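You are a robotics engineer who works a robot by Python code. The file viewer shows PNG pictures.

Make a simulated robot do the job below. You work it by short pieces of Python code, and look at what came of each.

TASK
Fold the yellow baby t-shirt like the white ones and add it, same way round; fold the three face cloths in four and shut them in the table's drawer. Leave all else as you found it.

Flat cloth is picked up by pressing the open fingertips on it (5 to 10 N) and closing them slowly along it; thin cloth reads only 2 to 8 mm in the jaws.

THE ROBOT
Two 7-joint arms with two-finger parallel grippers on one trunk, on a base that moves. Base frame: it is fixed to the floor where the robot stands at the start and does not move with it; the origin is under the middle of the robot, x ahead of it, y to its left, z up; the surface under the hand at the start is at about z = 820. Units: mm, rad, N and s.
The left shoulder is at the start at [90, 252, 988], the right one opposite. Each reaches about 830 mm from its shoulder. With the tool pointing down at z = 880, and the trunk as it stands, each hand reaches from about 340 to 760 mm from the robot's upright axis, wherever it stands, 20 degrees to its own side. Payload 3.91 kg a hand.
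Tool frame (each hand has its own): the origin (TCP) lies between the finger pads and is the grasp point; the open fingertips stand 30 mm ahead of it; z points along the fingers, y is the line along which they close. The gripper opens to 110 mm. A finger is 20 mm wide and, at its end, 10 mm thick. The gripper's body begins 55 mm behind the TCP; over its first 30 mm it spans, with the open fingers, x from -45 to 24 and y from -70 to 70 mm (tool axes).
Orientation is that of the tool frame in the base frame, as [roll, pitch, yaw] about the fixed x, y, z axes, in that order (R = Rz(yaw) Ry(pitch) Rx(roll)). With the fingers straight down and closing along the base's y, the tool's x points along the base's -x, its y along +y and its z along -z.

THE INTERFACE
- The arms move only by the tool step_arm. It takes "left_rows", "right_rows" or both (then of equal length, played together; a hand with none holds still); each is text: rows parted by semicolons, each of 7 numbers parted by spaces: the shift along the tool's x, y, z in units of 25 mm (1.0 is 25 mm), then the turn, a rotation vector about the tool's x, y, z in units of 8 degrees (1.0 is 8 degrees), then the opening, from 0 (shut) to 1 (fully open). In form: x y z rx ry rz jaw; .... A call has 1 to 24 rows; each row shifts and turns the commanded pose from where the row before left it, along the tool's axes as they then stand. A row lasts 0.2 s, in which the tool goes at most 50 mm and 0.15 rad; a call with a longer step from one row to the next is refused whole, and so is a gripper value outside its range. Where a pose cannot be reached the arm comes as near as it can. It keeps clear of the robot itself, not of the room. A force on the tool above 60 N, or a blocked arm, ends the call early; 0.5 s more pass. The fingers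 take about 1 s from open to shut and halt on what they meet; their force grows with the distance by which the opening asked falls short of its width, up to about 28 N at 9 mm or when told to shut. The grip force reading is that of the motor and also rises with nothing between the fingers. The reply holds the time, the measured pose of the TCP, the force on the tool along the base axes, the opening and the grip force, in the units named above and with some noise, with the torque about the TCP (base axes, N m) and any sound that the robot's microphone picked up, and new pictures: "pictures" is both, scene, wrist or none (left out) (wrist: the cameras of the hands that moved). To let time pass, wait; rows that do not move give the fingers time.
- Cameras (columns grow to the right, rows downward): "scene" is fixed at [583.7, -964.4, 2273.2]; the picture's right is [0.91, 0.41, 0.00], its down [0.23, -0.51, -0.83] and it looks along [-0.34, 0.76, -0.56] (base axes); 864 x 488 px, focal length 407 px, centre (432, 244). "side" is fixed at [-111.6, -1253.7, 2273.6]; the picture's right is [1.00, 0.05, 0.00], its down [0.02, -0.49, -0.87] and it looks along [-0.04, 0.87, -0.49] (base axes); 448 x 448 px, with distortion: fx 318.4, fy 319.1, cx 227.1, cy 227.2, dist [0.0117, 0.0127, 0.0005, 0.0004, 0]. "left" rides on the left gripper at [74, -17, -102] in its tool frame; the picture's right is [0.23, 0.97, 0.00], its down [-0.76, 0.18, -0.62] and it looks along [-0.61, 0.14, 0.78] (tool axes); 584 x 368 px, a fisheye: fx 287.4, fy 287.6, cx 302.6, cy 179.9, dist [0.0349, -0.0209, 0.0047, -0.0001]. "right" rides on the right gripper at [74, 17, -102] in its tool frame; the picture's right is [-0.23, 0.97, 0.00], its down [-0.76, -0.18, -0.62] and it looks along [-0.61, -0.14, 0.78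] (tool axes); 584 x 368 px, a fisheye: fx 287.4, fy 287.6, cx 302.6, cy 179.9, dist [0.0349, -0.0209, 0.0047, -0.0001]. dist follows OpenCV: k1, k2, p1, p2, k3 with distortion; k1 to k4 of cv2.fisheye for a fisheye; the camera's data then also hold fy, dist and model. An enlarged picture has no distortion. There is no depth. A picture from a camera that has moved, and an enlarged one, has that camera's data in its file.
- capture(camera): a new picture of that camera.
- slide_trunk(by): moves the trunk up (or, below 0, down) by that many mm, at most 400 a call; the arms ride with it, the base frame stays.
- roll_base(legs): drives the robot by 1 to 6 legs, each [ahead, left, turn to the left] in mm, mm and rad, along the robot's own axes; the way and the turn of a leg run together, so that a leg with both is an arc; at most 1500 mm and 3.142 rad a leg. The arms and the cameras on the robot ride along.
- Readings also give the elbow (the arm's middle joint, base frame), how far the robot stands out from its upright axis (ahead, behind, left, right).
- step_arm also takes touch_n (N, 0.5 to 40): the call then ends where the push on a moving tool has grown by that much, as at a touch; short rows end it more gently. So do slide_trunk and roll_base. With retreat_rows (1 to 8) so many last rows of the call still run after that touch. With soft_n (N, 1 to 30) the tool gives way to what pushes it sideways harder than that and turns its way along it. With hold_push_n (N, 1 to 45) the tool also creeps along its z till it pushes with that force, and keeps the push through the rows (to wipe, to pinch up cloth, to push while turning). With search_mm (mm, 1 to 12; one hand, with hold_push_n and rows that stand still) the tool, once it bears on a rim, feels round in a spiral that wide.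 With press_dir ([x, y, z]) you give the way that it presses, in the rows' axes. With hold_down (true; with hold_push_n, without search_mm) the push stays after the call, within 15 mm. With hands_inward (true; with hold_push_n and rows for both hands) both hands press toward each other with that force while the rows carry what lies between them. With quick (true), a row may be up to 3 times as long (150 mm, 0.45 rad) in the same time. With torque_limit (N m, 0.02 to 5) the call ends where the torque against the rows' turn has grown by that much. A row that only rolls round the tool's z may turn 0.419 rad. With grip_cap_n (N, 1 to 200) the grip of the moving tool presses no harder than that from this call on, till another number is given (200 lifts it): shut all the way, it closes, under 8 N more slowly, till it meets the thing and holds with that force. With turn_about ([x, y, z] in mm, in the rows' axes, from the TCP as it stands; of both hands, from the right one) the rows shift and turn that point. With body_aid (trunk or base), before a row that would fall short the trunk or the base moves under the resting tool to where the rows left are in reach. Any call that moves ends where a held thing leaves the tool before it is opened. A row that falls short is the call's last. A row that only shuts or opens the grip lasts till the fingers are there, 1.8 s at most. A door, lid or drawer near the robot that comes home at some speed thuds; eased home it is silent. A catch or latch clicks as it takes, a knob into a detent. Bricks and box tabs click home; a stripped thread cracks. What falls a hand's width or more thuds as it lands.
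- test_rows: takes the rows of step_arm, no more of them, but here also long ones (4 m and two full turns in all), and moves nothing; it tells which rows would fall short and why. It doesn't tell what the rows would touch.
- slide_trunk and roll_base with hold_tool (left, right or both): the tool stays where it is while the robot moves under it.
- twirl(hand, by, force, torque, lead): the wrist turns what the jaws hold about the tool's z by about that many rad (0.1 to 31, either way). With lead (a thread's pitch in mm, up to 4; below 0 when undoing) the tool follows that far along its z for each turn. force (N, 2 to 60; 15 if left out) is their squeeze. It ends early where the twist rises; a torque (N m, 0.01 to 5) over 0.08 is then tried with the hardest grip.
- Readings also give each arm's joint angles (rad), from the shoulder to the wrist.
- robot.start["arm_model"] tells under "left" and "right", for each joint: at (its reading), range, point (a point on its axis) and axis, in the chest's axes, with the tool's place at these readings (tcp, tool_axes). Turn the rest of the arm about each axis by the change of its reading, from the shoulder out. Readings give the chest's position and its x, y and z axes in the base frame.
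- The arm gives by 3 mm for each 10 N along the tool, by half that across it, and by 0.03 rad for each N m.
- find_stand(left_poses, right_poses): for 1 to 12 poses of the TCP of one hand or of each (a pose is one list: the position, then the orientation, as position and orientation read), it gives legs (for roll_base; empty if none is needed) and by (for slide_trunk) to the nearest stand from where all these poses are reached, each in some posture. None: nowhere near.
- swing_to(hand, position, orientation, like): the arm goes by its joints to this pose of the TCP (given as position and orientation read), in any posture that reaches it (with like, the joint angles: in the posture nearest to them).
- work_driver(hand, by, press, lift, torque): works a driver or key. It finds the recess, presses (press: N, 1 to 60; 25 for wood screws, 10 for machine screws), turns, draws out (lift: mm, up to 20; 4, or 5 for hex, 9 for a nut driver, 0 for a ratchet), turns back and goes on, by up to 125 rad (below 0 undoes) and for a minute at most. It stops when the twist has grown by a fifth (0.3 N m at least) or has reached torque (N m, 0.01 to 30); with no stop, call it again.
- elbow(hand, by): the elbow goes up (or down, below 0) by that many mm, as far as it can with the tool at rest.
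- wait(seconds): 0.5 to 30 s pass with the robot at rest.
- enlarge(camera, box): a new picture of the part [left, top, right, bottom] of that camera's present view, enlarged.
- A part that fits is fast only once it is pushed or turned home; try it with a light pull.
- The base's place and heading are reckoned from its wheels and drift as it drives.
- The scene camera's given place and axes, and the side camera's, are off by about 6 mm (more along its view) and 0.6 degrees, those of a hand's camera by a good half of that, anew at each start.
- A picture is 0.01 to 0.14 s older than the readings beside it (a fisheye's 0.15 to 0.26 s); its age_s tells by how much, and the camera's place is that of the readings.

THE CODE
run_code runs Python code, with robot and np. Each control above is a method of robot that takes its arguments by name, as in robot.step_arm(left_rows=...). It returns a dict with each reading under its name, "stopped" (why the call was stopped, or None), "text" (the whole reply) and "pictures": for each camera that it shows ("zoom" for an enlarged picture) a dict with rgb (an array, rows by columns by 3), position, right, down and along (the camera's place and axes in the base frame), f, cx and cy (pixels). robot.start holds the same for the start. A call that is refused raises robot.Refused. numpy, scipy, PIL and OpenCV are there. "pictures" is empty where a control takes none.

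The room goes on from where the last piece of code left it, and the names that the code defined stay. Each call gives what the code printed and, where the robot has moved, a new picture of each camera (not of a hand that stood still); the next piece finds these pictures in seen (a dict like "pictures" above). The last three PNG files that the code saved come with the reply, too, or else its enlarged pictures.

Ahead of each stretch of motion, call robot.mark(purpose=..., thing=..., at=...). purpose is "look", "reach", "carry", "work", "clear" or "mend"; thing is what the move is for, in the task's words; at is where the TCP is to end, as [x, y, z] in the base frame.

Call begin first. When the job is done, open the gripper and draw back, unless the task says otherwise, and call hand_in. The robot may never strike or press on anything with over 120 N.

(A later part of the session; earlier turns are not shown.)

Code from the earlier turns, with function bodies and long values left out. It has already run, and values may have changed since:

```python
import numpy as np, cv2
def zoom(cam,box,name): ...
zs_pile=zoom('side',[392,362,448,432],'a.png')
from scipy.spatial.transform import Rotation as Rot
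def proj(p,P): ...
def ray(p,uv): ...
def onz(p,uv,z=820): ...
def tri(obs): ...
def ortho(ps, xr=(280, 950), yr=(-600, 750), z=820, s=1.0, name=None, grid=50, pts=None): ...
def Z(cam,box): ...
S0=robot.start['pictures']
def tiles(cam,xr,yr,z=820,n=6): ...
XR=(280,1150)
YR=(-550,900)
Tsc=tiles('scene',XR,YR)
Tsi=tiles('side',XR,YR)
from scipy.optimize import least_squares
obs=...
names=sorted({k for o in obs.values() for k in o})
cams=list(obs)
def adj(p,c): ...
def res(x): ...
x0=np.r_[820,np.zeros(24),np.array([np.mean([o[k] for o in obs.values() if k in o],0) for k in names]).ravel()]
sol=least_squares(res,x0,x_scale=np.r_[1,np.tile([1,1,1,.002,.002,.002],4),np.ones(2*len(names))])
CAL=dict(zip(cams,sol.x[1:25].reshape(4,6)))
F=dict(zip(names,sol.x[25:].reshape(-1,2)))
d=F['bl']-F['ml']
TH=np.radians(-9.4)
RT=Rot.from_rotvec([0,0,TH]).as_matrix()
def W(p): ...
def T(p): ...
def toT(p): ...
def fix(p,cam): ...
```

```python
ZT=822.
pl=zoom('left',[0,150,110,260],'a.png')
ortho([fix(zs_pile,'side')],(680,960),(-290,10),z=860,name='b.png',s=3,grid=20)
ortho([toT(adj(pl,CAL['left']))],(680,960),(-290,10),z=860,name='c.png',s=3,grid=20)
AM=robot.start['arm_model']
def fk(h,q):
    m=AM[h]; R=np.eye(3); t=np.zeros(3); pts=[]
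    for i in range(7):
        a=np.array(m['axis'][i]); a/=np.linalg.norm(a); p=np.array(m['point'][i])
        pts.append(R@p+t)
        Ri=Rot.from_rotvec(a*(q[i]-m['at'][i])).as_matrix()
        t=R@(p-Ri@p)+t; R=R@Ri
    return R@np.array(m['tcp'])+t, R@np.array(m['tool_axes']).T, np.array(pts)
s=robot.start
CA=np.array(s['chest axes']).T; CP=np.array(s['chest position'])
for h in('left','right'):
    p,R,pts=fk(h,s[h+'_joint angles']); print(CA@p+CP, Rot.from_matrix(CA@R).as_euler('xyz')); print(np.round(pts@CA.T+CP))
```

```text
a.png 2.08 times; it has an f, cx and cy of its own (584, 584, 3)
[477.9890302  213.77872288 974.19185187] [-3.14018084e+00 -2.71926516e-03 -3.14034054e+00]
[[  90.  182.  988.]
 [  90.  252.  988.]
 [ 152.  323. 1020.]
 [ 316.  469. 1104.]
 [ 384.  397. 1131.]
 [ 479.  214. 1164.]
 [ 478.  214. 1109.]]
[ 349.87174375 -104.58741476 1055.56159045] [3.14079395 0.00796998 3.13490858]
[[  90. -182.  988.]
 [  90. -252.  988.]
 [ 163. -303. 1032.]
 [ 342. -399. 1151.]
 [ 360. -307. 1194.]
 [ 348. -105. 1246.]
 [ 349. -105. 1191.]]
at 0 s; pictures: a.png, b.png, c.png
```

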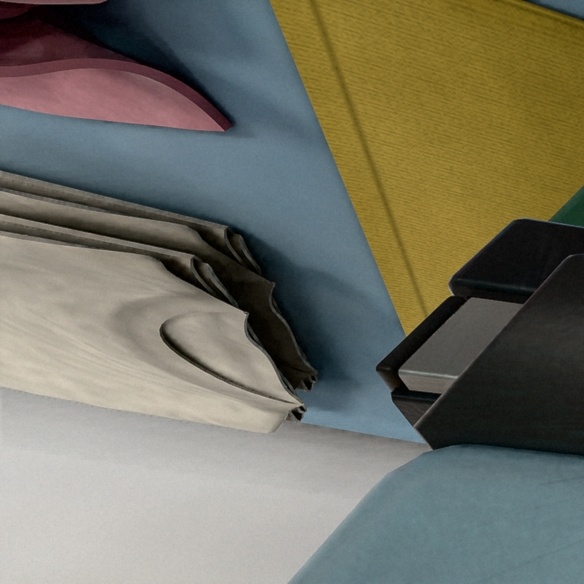

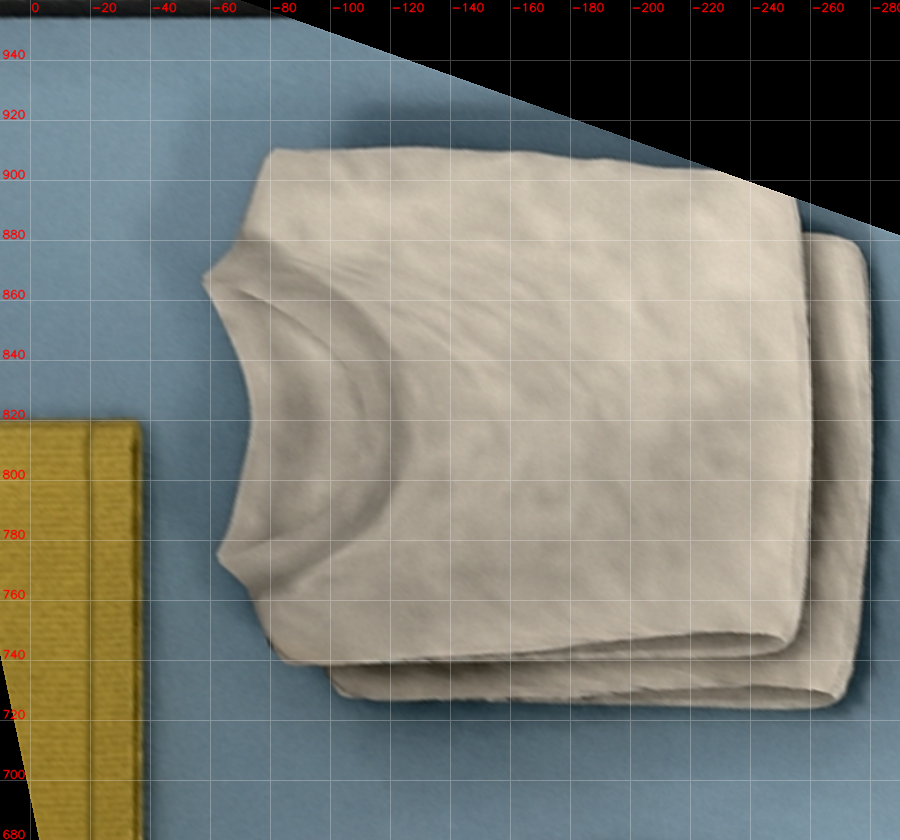

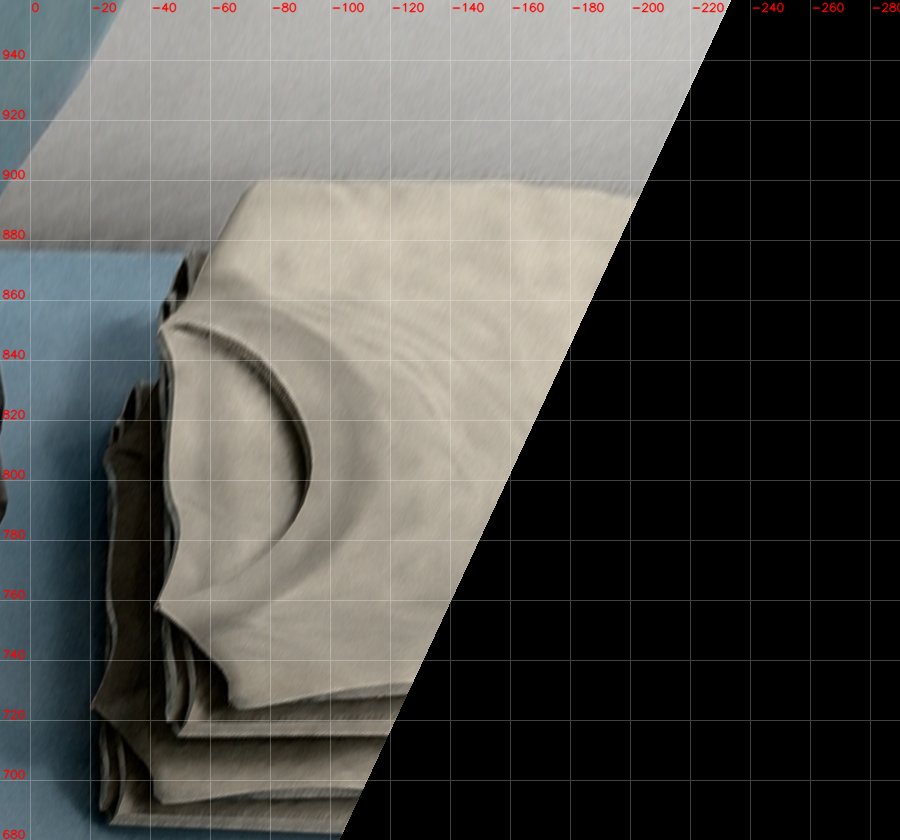

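```python
def ori(psi,tilt=0,taz=0):
    """table frame. psi: azimuth of tool x (deg); fingers lean by tilt (deg) toward azimuth taz"""
    R=Rot.from_euler('z',psi,degrees=True).as_matrix()@np.diag([1.,-1,-1])
    a=np.radians(taz); ax=np.array([np.sin(a),-np.cos(a),0])
    return Rot.from_rotvec(ax*np.radians(tilt)).as_matrix()@R
def ik(h,pT,RTl,base,q0=None,cp=None,ca=None):
    cp=np.array([71.8,0,999.5]) if cp is None else cp; ca=CA if ca is None else ca
    Rb=Rot.from_euler('z',base[2] if len(base)>2 else 0,degrees=True).as_matrix()
    p=ca.T@(Rb.T@(np.array(pT,float)-[base[0],base[1],0])-cp); R=ca.T@Rb.T@RTl
    rg=np.array(AM[h]['range']); q0=np.array(AM[h]['at'] if q0 is None else q0)
    def f(q):
        a,B,_=fk(h,q); return np.r_[(a-p),300*Rot.from_matrix(R.T@B).as_rotvec(),1.0*(q-q0)]
    s=least_squares(f,np.clip(q0,rg[:,0]+.03,rg[:,1]-.03),bounds=(rg[:,0]+.02,rg[:,1]-.02))
    pts=fk(h,s.x)[2]; el=Rb@(ca@pts[3]+cp)+[base[0],base[1],0]
    return s.x,np.linalg.norm(s.fun[:6]),el
def tcp_of(tip,R): return np.array(tip,float)-30*R[:,2]
def chk(h,L,base,q=None):
    for tip,R in L:
        q,e,el=ik(h,tcp_of(tip,R),R,base,q); print(h,tip,'err %.1f'%e,np.round(q,2),np.round(el))
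    return q
for base in [(110,150),(150,150)]:
    print(base)
    chk('left',[((480,285,822),ori(90)),((600,285,900),ori(90)),((715,285,835),ori(90,25,180))],base)
    chk('right',[((560,8,822),ori(270)),((600,8,860),ori(270)),((640,8,835),ori(270,25,180))],base)
base=(205,150)
chk('left',[((897,285,822),ori(90)),((660,285,835),ori(90,25,0))],base)
chk('right',[((816,8,822),ori(270)),((735,8,835),ori(270,25,0))],base)
```

```text
(110, 150)
left (480, 285, 822) err 0.0 [ 2.44  0.7  -1.62  2.32  1.77 -1.52  0.05] [ 465.  593. 1050.]
left (600, 285, 900) err 0.0 [ 2.51  0.6  -1.56  1.83  1.86 -1.69 -0.32] [ 476.  564. 1076.]
left (715, 285, 835) err 0.0 [ 2.3   0.14 -1.62  0.69  1.9  -1.99 -0.97] [ 530.  419. 1017.]
right (560, 8, 822) err 64.1 [ 1.99  0.54 -1.13  2.18 -1.57  1.99 -2.98] [ 493. -250.  936.]
right (600, 8, 860) err 87.5 [ 2.1   0.51 -1.14  2.07 -1.51  1.99 -2.98] [ 501. -242.  967.]
right (640, 8, 835) err 143.4 [ 2.02  0.46 -1.12  1.77 -1.28  1.99 -2.98] [ 505. -226.  942.]
(150, 150)
left (480, 285, 822) err 0.0 [ 2.45  0.7  -1.59  2.45  1.79 -1.51  0.17] [ 505.  592. 1053.]
left (600, 285, 900) err 0.0 [ 2.52  0.64 -1.52  1.98  1.89 -1.68 -0.21] [ 509.  577. 1076.]
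left (715, 285, 835) err 0.0 [ 2.3   0.3  -1.59  1.05  1.96 -1.93 -0.75] [ 563.  472. 1017.]
right (560, 8, 822) err 38.2 [ 1.96  0.57 -1.1   2.27 -1.53  1.99 -2.98] [ 527. -259.  929.]
right (600, 8, 860) err 61.0 [ 2.08  0.54 -1.11  2.15 -1.47  1.99 -2.98] [ 536. -251.  963.]
right (640, 8, 835) err 116.7 [ 2.    0.49 -1.12  1.85 -1.24  1.99 -2.98] [ 541. -234.  938.]
left (897, 285, 822) err 0.0 [ 2.35  0.16 -1.73  0.75  1.76 -1.59 -1.  ] [ 623.  427. 1031.]
left (660, 285, 835) err 0.0 [ 2.39  0.7  -1.59  2.35  1.31 -1.58  0.08] [ 562.  594. 1038.]
right (816, 8, 822) err 154.5 [ 2.83  0.35 -2.33  1.95 -1.57  0.89 -2.98] [ 566. -195. 1157.]
right (735, 8, 835) err 27.7 [ 2.95  0.46 -2.3   2.18 -1.75  0.95 -2.98] [ 534. -230. 1181.]
at 0 s; pictures: none, as the robot has not moved
```

```python
from scipy.interpolate import PchipInterpolator
S=dict(robot.start); JAW={'left':110.,'right':110.}; CMD={}
def pose(h):
    return T(S[h+'_position']), RT.T@Rot.from_euler('xyz',S[h+'_orientation']).as_matrix()
def tip(h):
    p,R=pose(h); return p+30*R[:,2]
def base():
    b=S['robot x, y, heading']; t=T([b[0],b[1],0]); return np.array([t[0],t[1],np.degrees(b[2]-TH)])
def show(hs=('left','right')):
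    for h in hs:
        p,R=pose(h)
        print(h,'tip',np.round(tip(h),1),'psi %.1f'%np.degrees(np.arctan2(R[1,0],R[0,0])),'z',np.round(R[:,2],2),'w',S[h+'_width'],'grip',S[h+'_grasp_force'],'F',np.round(T(S[h+'_force']),1),'q',np.round(S[h+'_joint angles'],2),'el',np.round(T(S[h+'_elbow'])))
def upd(r,quiet=False):
    S.update({k:v for k,v in r.items() if k!='pictures'})
    known=('t:','left_','right_','trunk travel','robot x','stands out','chest ')
    extra=[l for l in r['text'].split('\n') if l.strip() and not l.startswith(known)]
    if r.get('stopped') or extra: print('>>',r.get('stopped'),extra)
    if not quiet: print('t',S['t'],'base',np.round(base(),1),'chest',np.round(T(S['chest position']))); show()
    return r
def drive(u,v,hd=0,**kw):
    b=base(); th=np.radians(hd-b[2]); a=np.radians(b[2])
    d=np.array([[np.cos(a),np.sin(a)],[-np.sin(a),np.cos(a)]])@(np.array([u,v])-b[:2])
    if abs(th)>1e-4:
        V=np.array([[np.sin(th),-(1-np.cos(th))],[1-np.cos(th),np.sin(th)]])/th; d=np.linalg.solve(V,d)
    CMD.clear()
    return upd(robot.roll_base(legs=[[float(d[0]),float(d[1]),float(th)]],**kw))
def mark(purpose,thing,tipT):
    robot.mark(purpose=purpose,thing=thing,at=[float(round(x,1)) for x in W(np.array(tipT,float)+[0,0,30])])
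def start_pose(h):
    p,R=pose(h)
    if h in CMD:
        pc,Rc=CMD[h]
        if np.linalg.norm(pc-p)<4 and Rot.from_matrix(Rc.T@R).magnitude()<.03: return pc,Rc
    return p,R
def spline(h,keys,n,ease=True,start=None):
    """keys: (s, tip, R, jaw mm), s in (0,1]; gives n poses"""
    p,R=start_pose(h) if start is None else start[:2]
    ks=[(0,p+30*R[:,2],R,JAW[h] if start is None else start[2])]
    for k in keys:
        ks.append((k[0],ks[-1][1] if k[1] is None else np.array(k[1],float),ks[-1][2] if k[2] is None else k[2],ks[-1][3] if k[3] is None else k[3]))
    s=np.array([k[0] for k in ks],float); t=np.arange(1,n+1)/n
    if ease: t=.5*t+.5*(t*t*(3-2*t))
    P=PchipInterpolator(s,np.array([k[1] for k in ks]))(t); J=np.interp(t,s,[k[3] for k in ks]); out=[]
    for ti,pi,ji in zip(t,P,J):
        i=min(np.searchsorted(s,ti,'right')-1,len(s)-2); f=(ti-s[i])/(s[i+1]-s[i])
        Ri=ks[i][2]@Rot.from_rotvec(f*Rot.from_matrix(ks[i][2].T@ks[i+1][2]).as_rotvec()).as_matrix()
        out.append((pi,Ri,ji))
    return out
def rows_of(h,L,st=None):
    p,R=start_pose(h) if st is None else st; rows=[]; mx=[0,0]
    for tp,Rn,j in L:
        pn=np.array(tp,float)-30*Rn[:,2]; d=R.T@(pn-p); w=Rot.from_matrix(R.T@Rn).as_rotvec()
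        mx=[max(mx[0],np.linalg.norm(d)),max(mx[1],np.linalg.norm(w))]
        rows.append(' '.join('%.4f'%x for x in [*(d/25),*(np.degrees(w)/8),np.clip(j/110,0,1)])); p,R=pn,Rn
    return rows,(p,R),mx
def test(left=None,right=None):
    kw={}
    for h,L in(('left',left),('right',right)):
        if L is not None:
            rows,_,mx=rows_of(h,L); print(h,len(L),'rows, max step',np.round(mx,3))
            if len(L)>24:
                idx=np.unique(np.round(np.linspace(0,len(L)-1,24)).astype(int)); rows,_,_=rows_of(h,[L[i] for i in idx])
            kw[h+'_rows']='; '.join(rows)
    print(robot.test_rows(**kw)['text'])
def go(left=None,right=None,quiet=False,**kw):
    Ls={h:L for h,L in(('left',left),('right',right)) if L is not None}; n=len(next(iter(Ls.values())))
    for h,L in Ls.items():
        mx=rows_of(h,L)[2]; assert len(L)==n and mx[0]<=50 and mx[1]<=.15,(h,mx)
    nc=int(np.ceil(n/24)); cuts=np.round(np.linspace(0,n,nc+1)).astype(int)
    for a,b in zip(cuts[:-1],cuts[1:]):
        k={}; ends={}
        for h,L in Ls.items():
            rows,ends[h],_=rows_of(h,L[a:b]); k[h+'_rows']='; '.join(rows)
        r=upd(robot.step_arm(**k,**kw),quiet or b<n)
        for h,L in Ls.items():
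            JAW[h]=L[b-1][2]
            if r.get('stopped') or 'hold_push_n' in kw or 'soft_n' in kw: CMD.pop(h,None)
            else: CMD[h]=ends[h]
        if r.get('stopped'):
            if b<n: show()
            break
    return r
def cam(h):
    return toT(robot.capture(camera=h)['pictures'][h])
def tilesT(c,ur,vr,z=822,n=6):
    p=fix(S0[c],c); h,w=p['rgb'].shape[:2]
    q=proj(p,np.array([[x,y,z] for x in ur for y in vr],float))
    l,t=np.maximum(q.min(0),0); r,b=np.minimum(q.max(0),[w,h]); tw,th=w/n,h/n; out=[]
    for i in range(max(1,int(np.ceil((r-l)/(tw-4))))):
        for j in range(max(1,int(np.ceil((b-t)/(th-4))))):
            x0=min(max(0,l+i*(tw-4)),w-tw); y0=min(max(0,t+j*(th-4)),h-th)
            out.append(fix(Z(c,[x0,y0,x0+tw,y0+th]),c))
    return out
def top(c,ur,vr,name,z=823,s=2,grid=20,pts=None):
    ps=tilesT(c,ur,vr,z) if c in('scene','side') else [cam(c)]
    ortho(ps,ur,vr,z=z,s=s,name=name,grid=grid,pts=pts); return ps
mark('reach','yellow baby t-shirt',(610,370,944))
r=drive(140,150,0)
print(r['text'])
```

```text
t 2.0 base [136.9 149.8   0.3] chest [ 209.  149. 1000.]
left tip [612.  363.9 944.8] psi -179.7 z [-0. -0. -1.] w 110.0 grip 0.0 F [-0.4 -0.1  0.1] q [ 2.69  0.8  -1.65  1.87  1.98 -1.73  1.1 ] el [ 450.  620. 1104.]
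right tip [ 485.6   45.2 1025.7] psi 179.9 z [ 0.01  0.   -1.  ] w 110.0 grip 0.0 F [-0.3  0.4 -0.2] q [ 2.76  0.54 -1.3   2.01 -0.89  1.82 -1.51] el [ 479. -248. 1151.]
t: 2.0
left_position: [663.3, 259.1, 974.8]
left_orientation: [-3.14, -0.002, 2.983]
left_force: [-0.4, 0.0, 0.1]
left_wrist_torque: [0.0, -0.06, 0.0]
left_width: 110.0
left_grasp_force: 0.0
left_joint angles: [2.693, 0.798, -1.648, 1.873, 1.981, -1.728, 1.096]
left_elbow: [545.2, 538.0, 1103.9]
right_position: [486.2, -34.7, 1055.7]
right_orientation: [3.14, 0.009, 2.976]
right_force: [-0.2, 0.4, -0.2]
right_wrist_torque: [-0.06, -0.03, 0.0]
right_width: 110.0
right_grasp_force: 0.0
right_joint angles: [2.756, 0.541, -1.302, 2.014, -0.894, 1.82, -1.508]
right_elbow: [432.1, -323.1, 1150.9]
trunk travel left (down, up): [-246.0, 268.0]
robot x, y, heading: [159.5, 125.4, -0.159]
stands out: [530.0, 320.0, 540.0, 470.0]
chest position: [230.9, 112.5, 999.6]
chest axes: [[0.7952, -0.1278, -0.5928], [0.1591, 0.9873, 0.0007], [0.5851, -0.0948, 0.8054]]
at 2 s; pictures: scene, right, left, side
```

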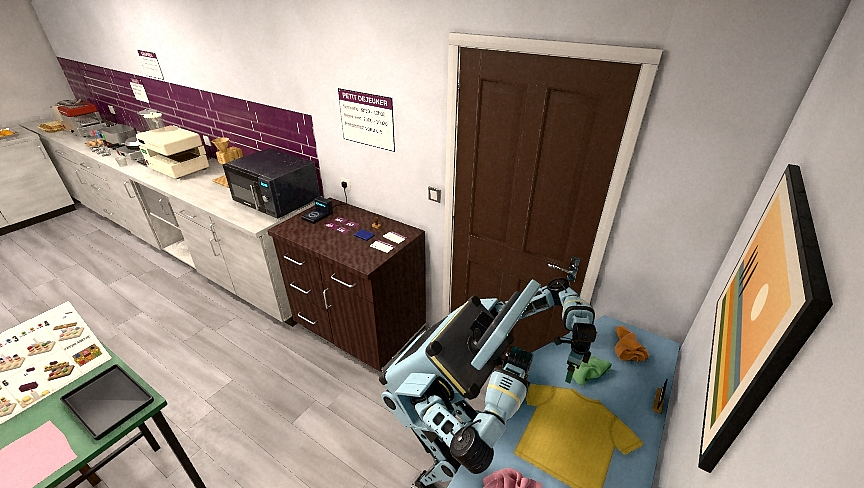

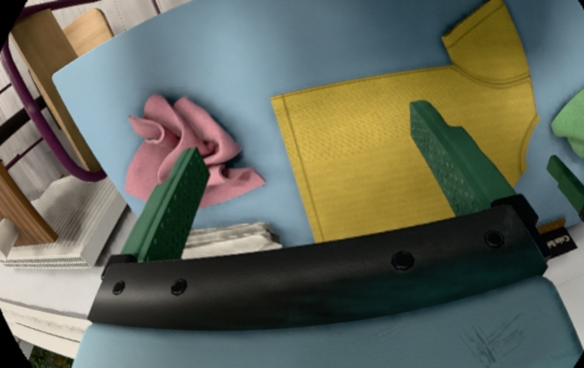

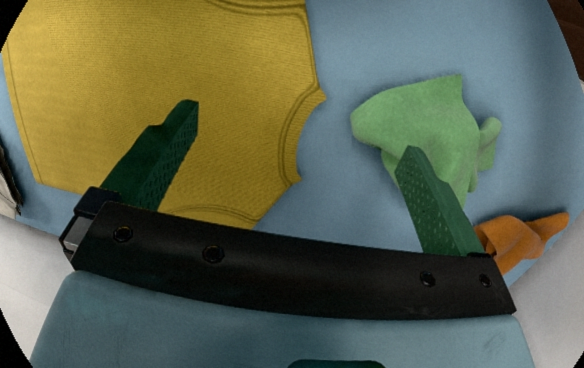

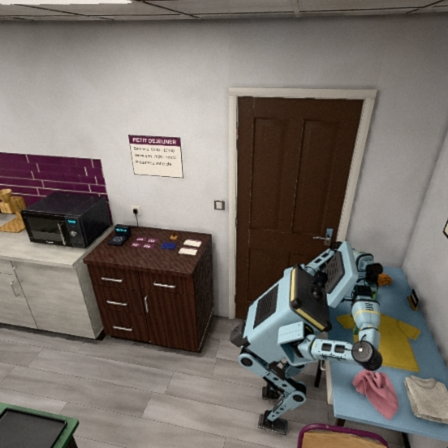

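```python
P1={h:toT(seen[h]) for h in('left','right')}
ortho(P1['left'],(400,960),(-320,680),z=823,s=1.3,name='a.png')
ortho(P1['right'],(400,960),(-320,680),z=823,s=1.3,name='b.png')
LL=spline('left',[(1,(484,284,862),ori(90),40)],12)
LR=spline('right',[(1,(562,10,862),ori(90),36)],12)
test(LL,LR)
```

```text
left 12 rows, max step [17.838  0.163]
right 12 rows, max step [19.078  0.163]
every row is in reach
at 2 s; pictures: scene, side, a.png, b.png
```

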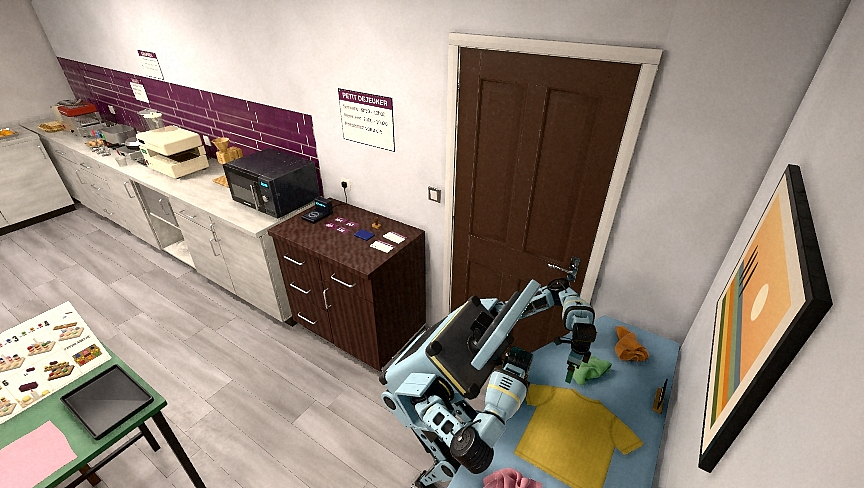

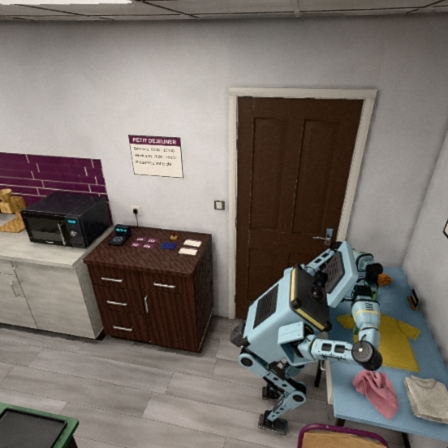

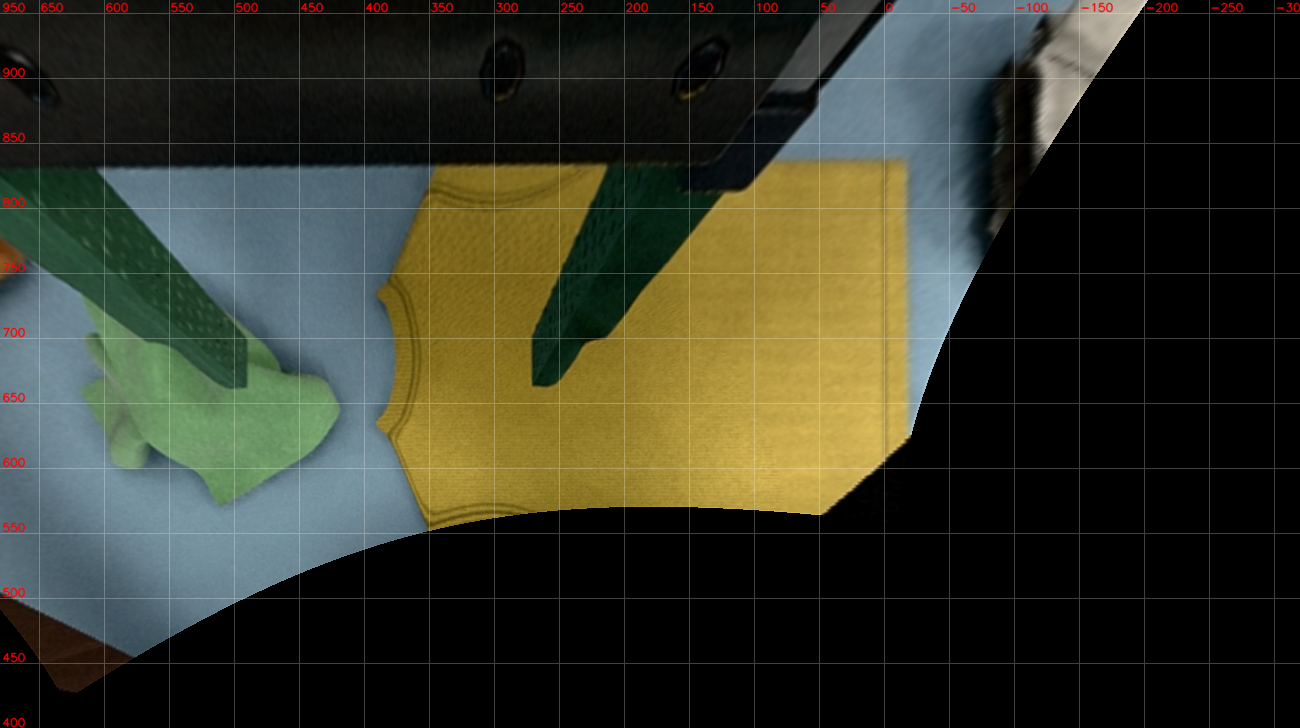

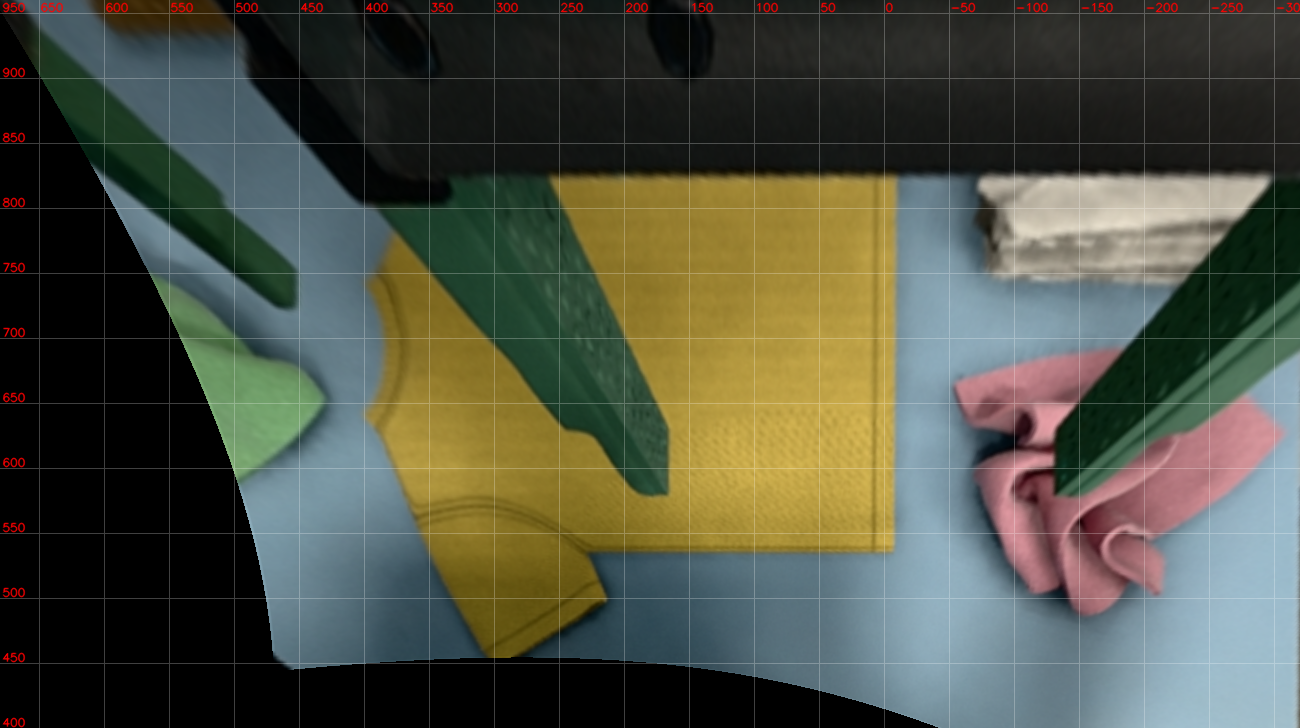

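```python
LL=spline('left',[(1,(480,284,850),ori(90),38)],14)
LR=spline('right',[(1,(560,9,850),ori(90),34)],14)
mark('reach','yellow baby t-shirt',(480,284,823))
r=go(LL,LR)
pl=top('left',(410,570),(200,360),'a.png',s=4); pr=top('right',(490,650),(-70,90),'b.png',s=4)
```

```text
>> None ["left joints allow a turn about the tool's z of: [3.142, -2.967]", "right joints allow a turn about the tool's z of: [3.142, -2.793]"]
t 5.2 base [137.3 150.2   0.3] chest [211. 150. 999.]
left tip [480.9 285.2 849.9] psi 90.1 z [ 0. -0. -1.] w 38.1 grip 0.0 F [ 0.   0.3 -0.4] q [ 2.48  0.7  -1.53  2.39  1.87 -1.56  0.12] el [ 489.  594. 1063.]
right tip [560.5   9.9 849.9] psi 90.1 z [-0.01 -0.   -1.  ] w 34.2 grip 0.1 F [ 0.1 -0.1  0. ] q [ 2.56  0.69 -1.7   2.14 -1.28  1.51 -0.15] el [ 488. -290. 1080.]
at 5 s; pictures: scene, right, left, side, a.png, b.png
```

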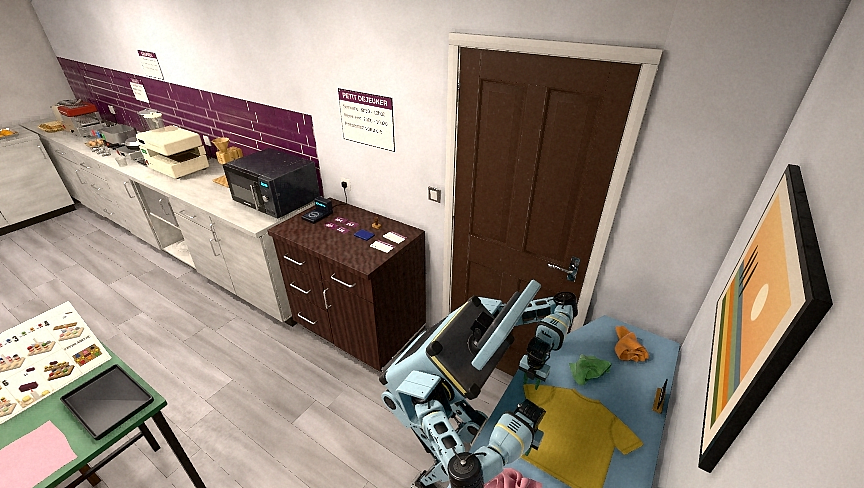

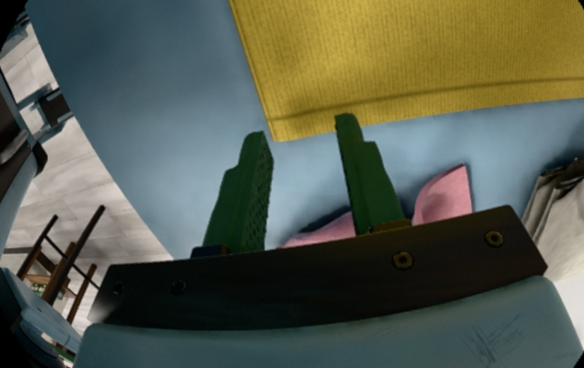

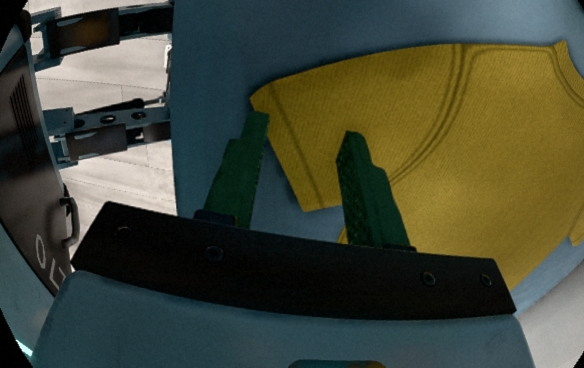

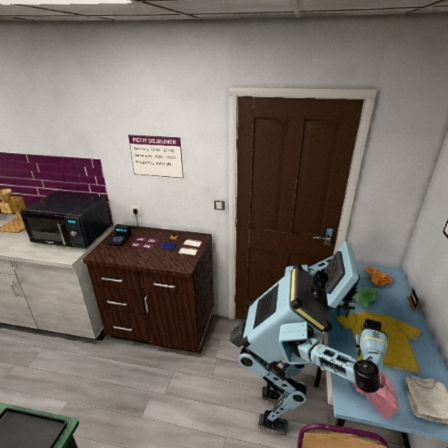

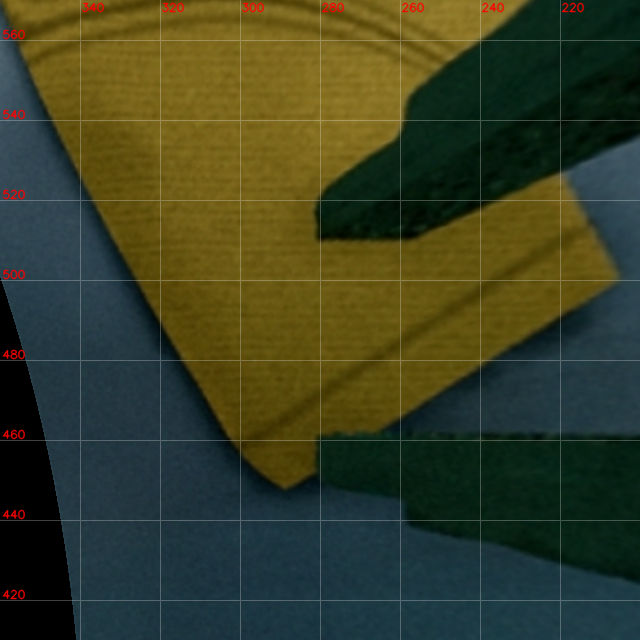

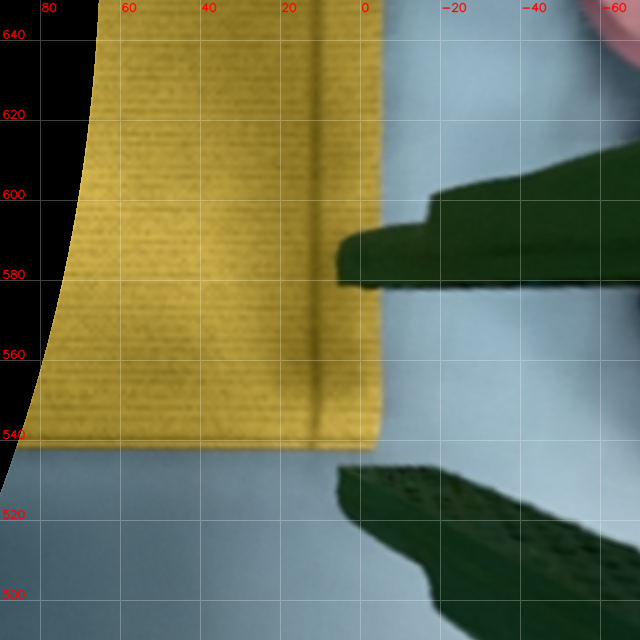

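```python
def pinch_rows(h,inward,w0=None,wend=6,step=4,nstill=5,keep=1.0):
    """close along the cloth; the TCP follows so that the finger on the 'inward' side stays put"""
    p,R=start_pose(h); t0=p+30*R[:,2]; w0=JAW[h] if w0 is None else w0; inward=np.array(inward,float)
    L=[(t0,R,w0)]*nstill; n=int(round((w0-wend)/step))
    for w in np.linspace(w0,wend,n+1)[1:]: L.append((t0+inward*keep*(w0-w)/2,R,w))
    L+= [(L[-1][0],R,0)]*2
    return L
LL=spline('left',[(1,(483,286,829),ori(90),38)],3)
LR=spline('right',[(1,(562,9,829),ori(90),34)],3)
r=go(LL,LR)
r=go(pinch_rows('left',(1,0,0),step=4),pinch_rows('right',(1,0,0),step=3.5),hold_push_n=7)
pl=zoom('left',[200,60,420,240],'a.png'); pr=zoom('right',[200,60,420,240],'b.png')
p=zoom('scene',[500,370,644,470],'c.png')
```

```text
>> None ["left joints allow a turn about the tool's z of: [3.142, -2.967]", "right joints allow a turn about the tool's z of: [3.142, -2.793]"]
t 6.5 base [137.3 150.2   0.3] chest [211. 150. 999.]
left tip [484.4 286.9 828.6] psi 90.0 z [-0. -0. -1.] w 38.1 grip 0.0 F [ 0.   0.  -0.1] q [ 2.43  0.71 -1.57  2.4   1.8  -1.54  0.12] el [ 490.  596. 1049.]
right tip [562.4   9.6 828.7] psi 90.2 z [-0.01 -0.   -1.  ] w 34.2 grip 0.1 F [-0.2  0.2  0. ] q [ 2.54  0.69 -1.74  2.14 -1.33  1.47 -0.15] el [ 491. -290. 1073.]
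>> None ["left joints allow a turn about the tool's z of: [3.142, -2.967]", "right joints allow a turn about the tool's z of: [3.316, -2.793]"]
t 14.4 base [137.3 150.2   0.3] chest [ 210.  150. 1000.]
left tip [499.1 287.  823.1] psi 89.9 z [-0. -0. -1.] w 3.4 grip 28.3 F [-1.9 -0.1  7.3] q [ 2.41  0.71 -1.58  2.35  1.77 -1.55  0.06] el [ 491.  597. 1042.]
right tip [576.6  10.  825. ] psi 89.8 z [ 0.01 -0.   -1.  ] w 5.9 grip 2.6 F [-0.1 -0.5  7.5] q [ 2.52  0.68 -1.74  2.1  -1.36  1.47 -0.17] el [ 495. -287. 1068.]
a.png 2.39 times; it has an f, cx and cy of its own (584, 584, 3)
b.png 2.39 times; it has an f, cx and cy of its own (584, 584, 3)
c.png 4.88 times; it has an f, cx and cy of its own (488, 864, 3)
at 14 s; pictures: scene, right, left, side, a.png, b.png, c.png
```

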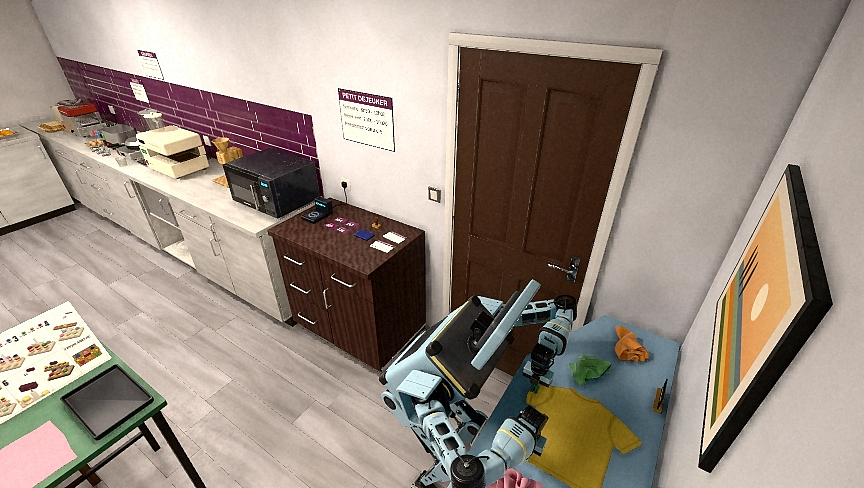

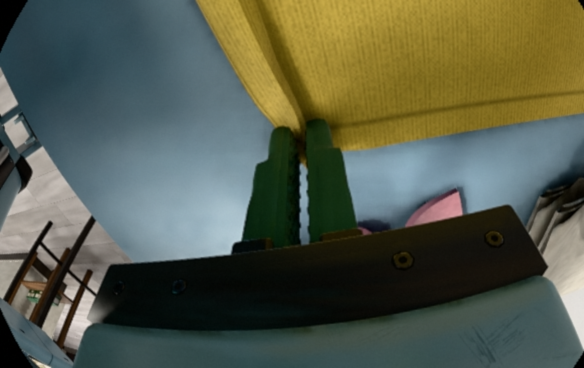

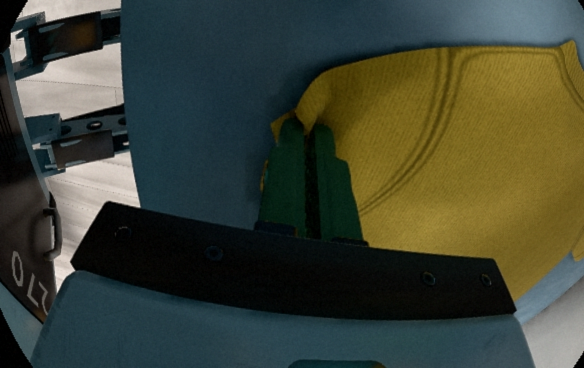

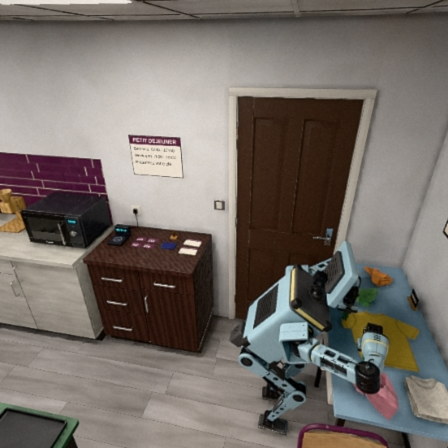

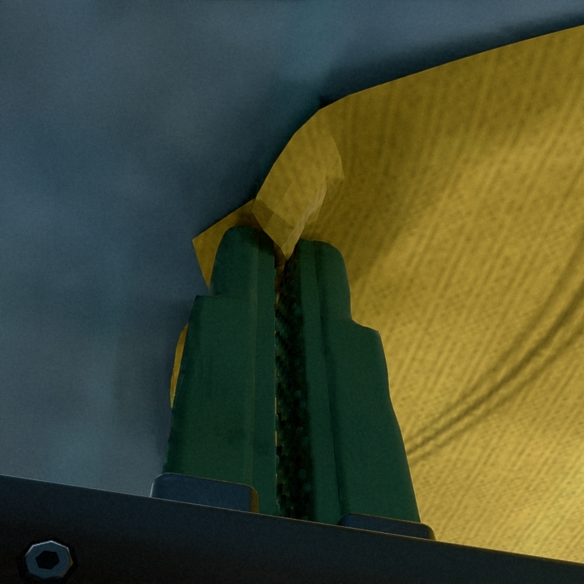

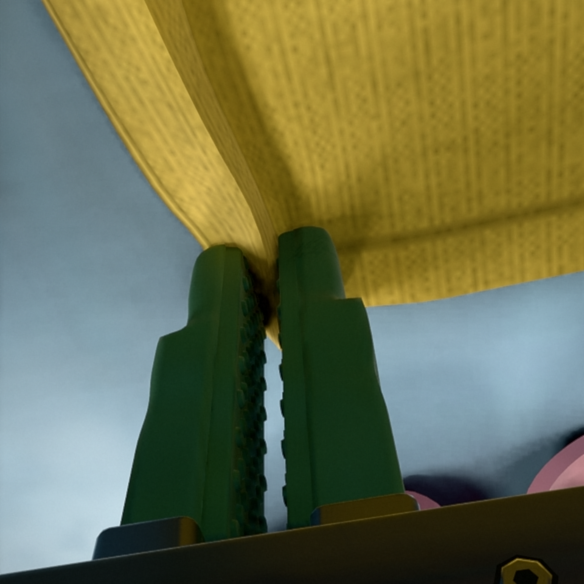

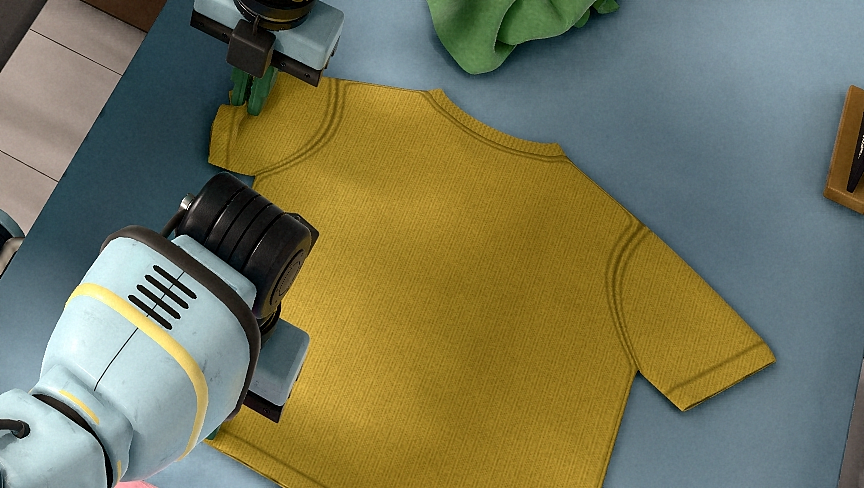

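```python
def arc(h,end,hgt,Rend,n,jaw=0,start=None):
    p,R=start_pose(h) if start is None else start; a=p+30*R[:,2]; b=np.array(end,float); L=[]
    rv=Rot.from_matrix(R.T@Rend).as_rotvec()
    for i in range(1,n+1):
        t=i/n; t=.6*t+.4*t*t*(3-2*t); f=(1-np.cos(np.pi*t))/2; f=.8*f+.2*t
        q=a+(b-a)*f; q[2]+=hgt*np.sin(np.pi*t)
        L.append((q,R@Rot.from_rotvec(rv*f).as_matrix(),jaw))
    return L
LL=arc('left',(700,287,842),62,ori(90,18,180),16)
LR=arc('right',(626,10,840),17,ori(90,18,180),16)
test(LL,LR)
mark('work','yellow baby t-shirt',(700,287,842))
r=go(LL,LR)
pl=zoom('left',[150,20,450,260],'a.png'); pr=zoom('right',[150,20,450,260],'b.png')
p=zoom('scene',[500,370,644,470],'c.png')
```

```text
left 16 rows, max step [23.01   0.034]
right 16 rows, max step [6.671 0.035]
every row is in reach
>> None ["left joints allow a turn about the tool's z of: [2.269, -3.84]", "right joints allow a turn about the tool's z of: [3.84, -2.618]"]
t 18.0 base [137.3 150.2   0.3] chest [ 210.  150. 1001.]
left tip [701.4 287.7 839.8] psi 90.1 z [-0.31  0.01 -0.95] w 3.2 grip 28.5 F [-0.  -0.4 -0.3] q [ 2.33  0.37 -1.59  1.22  1.91 -1.84 -0.68] el [ 543.  496. 1027.]
right tip [626.6   9.9 836. ] psi 89.9 z [-0.32 -0.   -0.95] w 3.6 grip 27.4 F [1.1 0.6 0.4] q [ 2.43  0.53 -1.72  1.62 -1.1   1.69 -0.48] el [ 523. -245. 1051.]
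a.png 1.59 times; it has an f, cx and cy of its own (584, 584, 3)
b.png 1.59 times; it has an f, cx and cy of its own (584, 584, 3)
c.png 4.88 times; it has an f, cx and cy of its own (488, 864, 3)
at 18 s; pictures: scene, right, left, side, a.png, b.png, c.png
```

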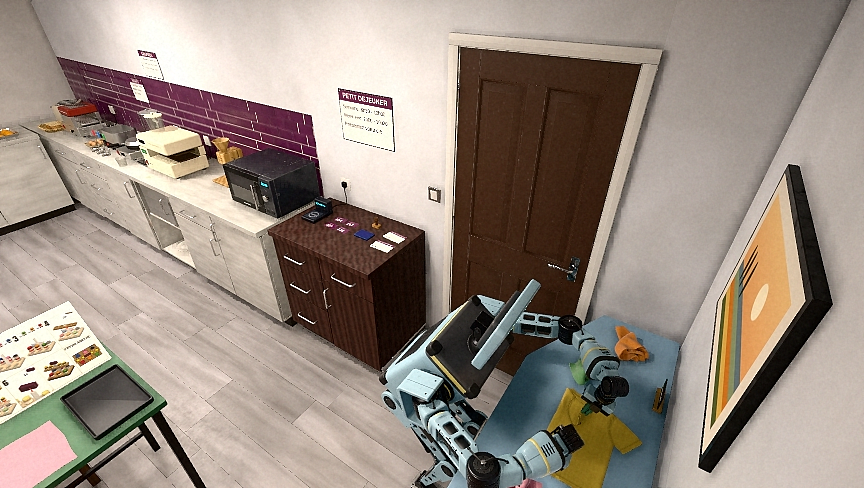

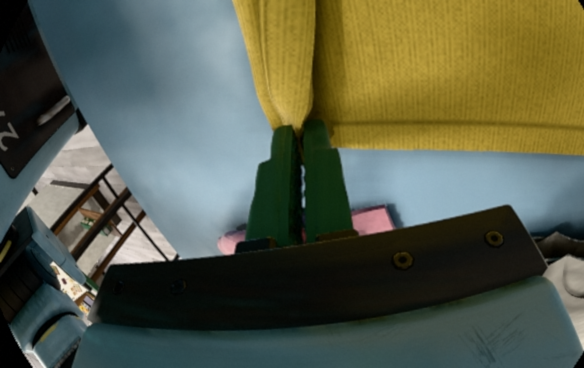

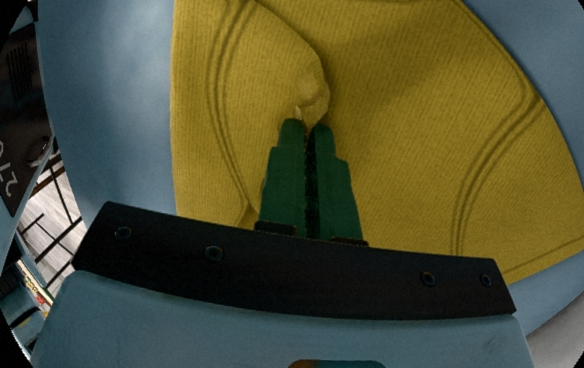

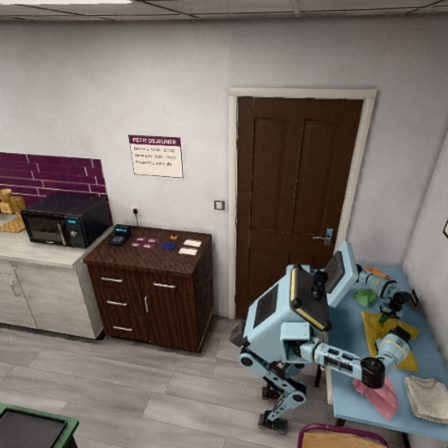

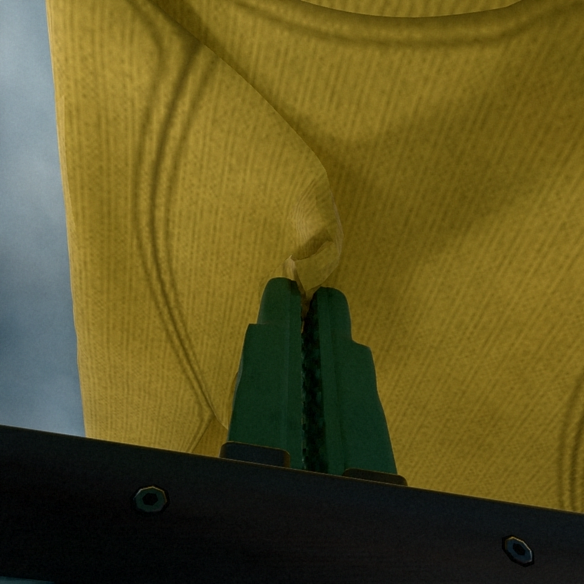

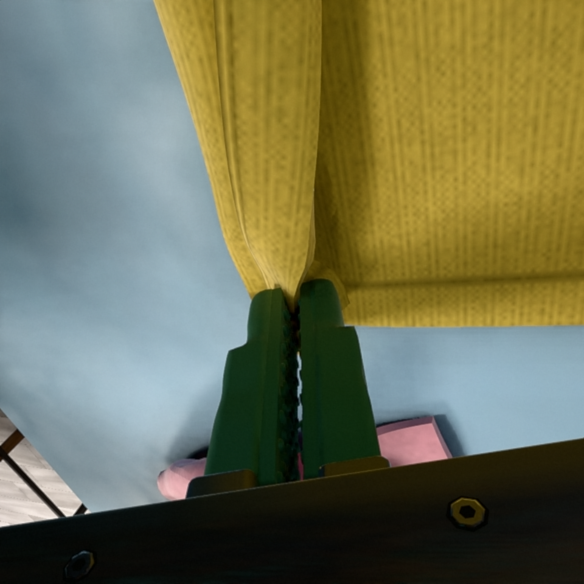

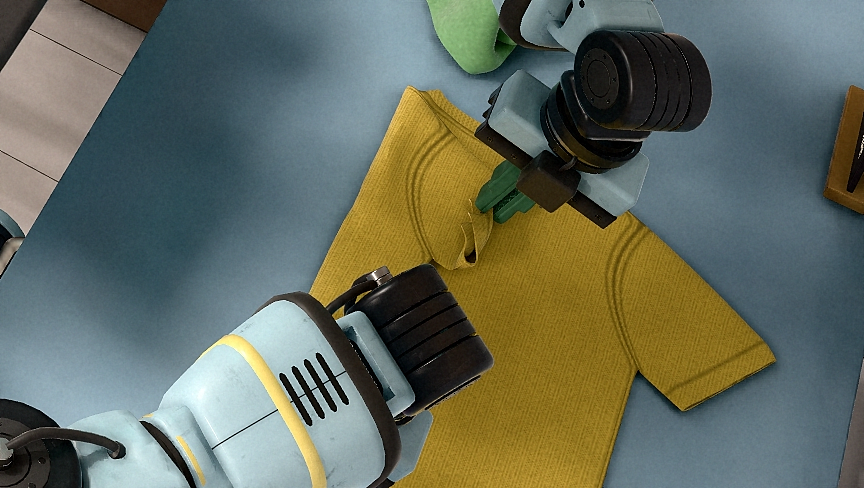

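```python
pl=top('left',(560,800),(160,400),'a.png',s=3,z=828); pr=top('right',(540,740),(-60,140),'b.png',s=3.5,z=828)
p=top('side',(520,960),(-60,440),'c.png',s=1.8,z=826)
```

```text
at 18 s; pictures: a.png, b.png, c.png
```

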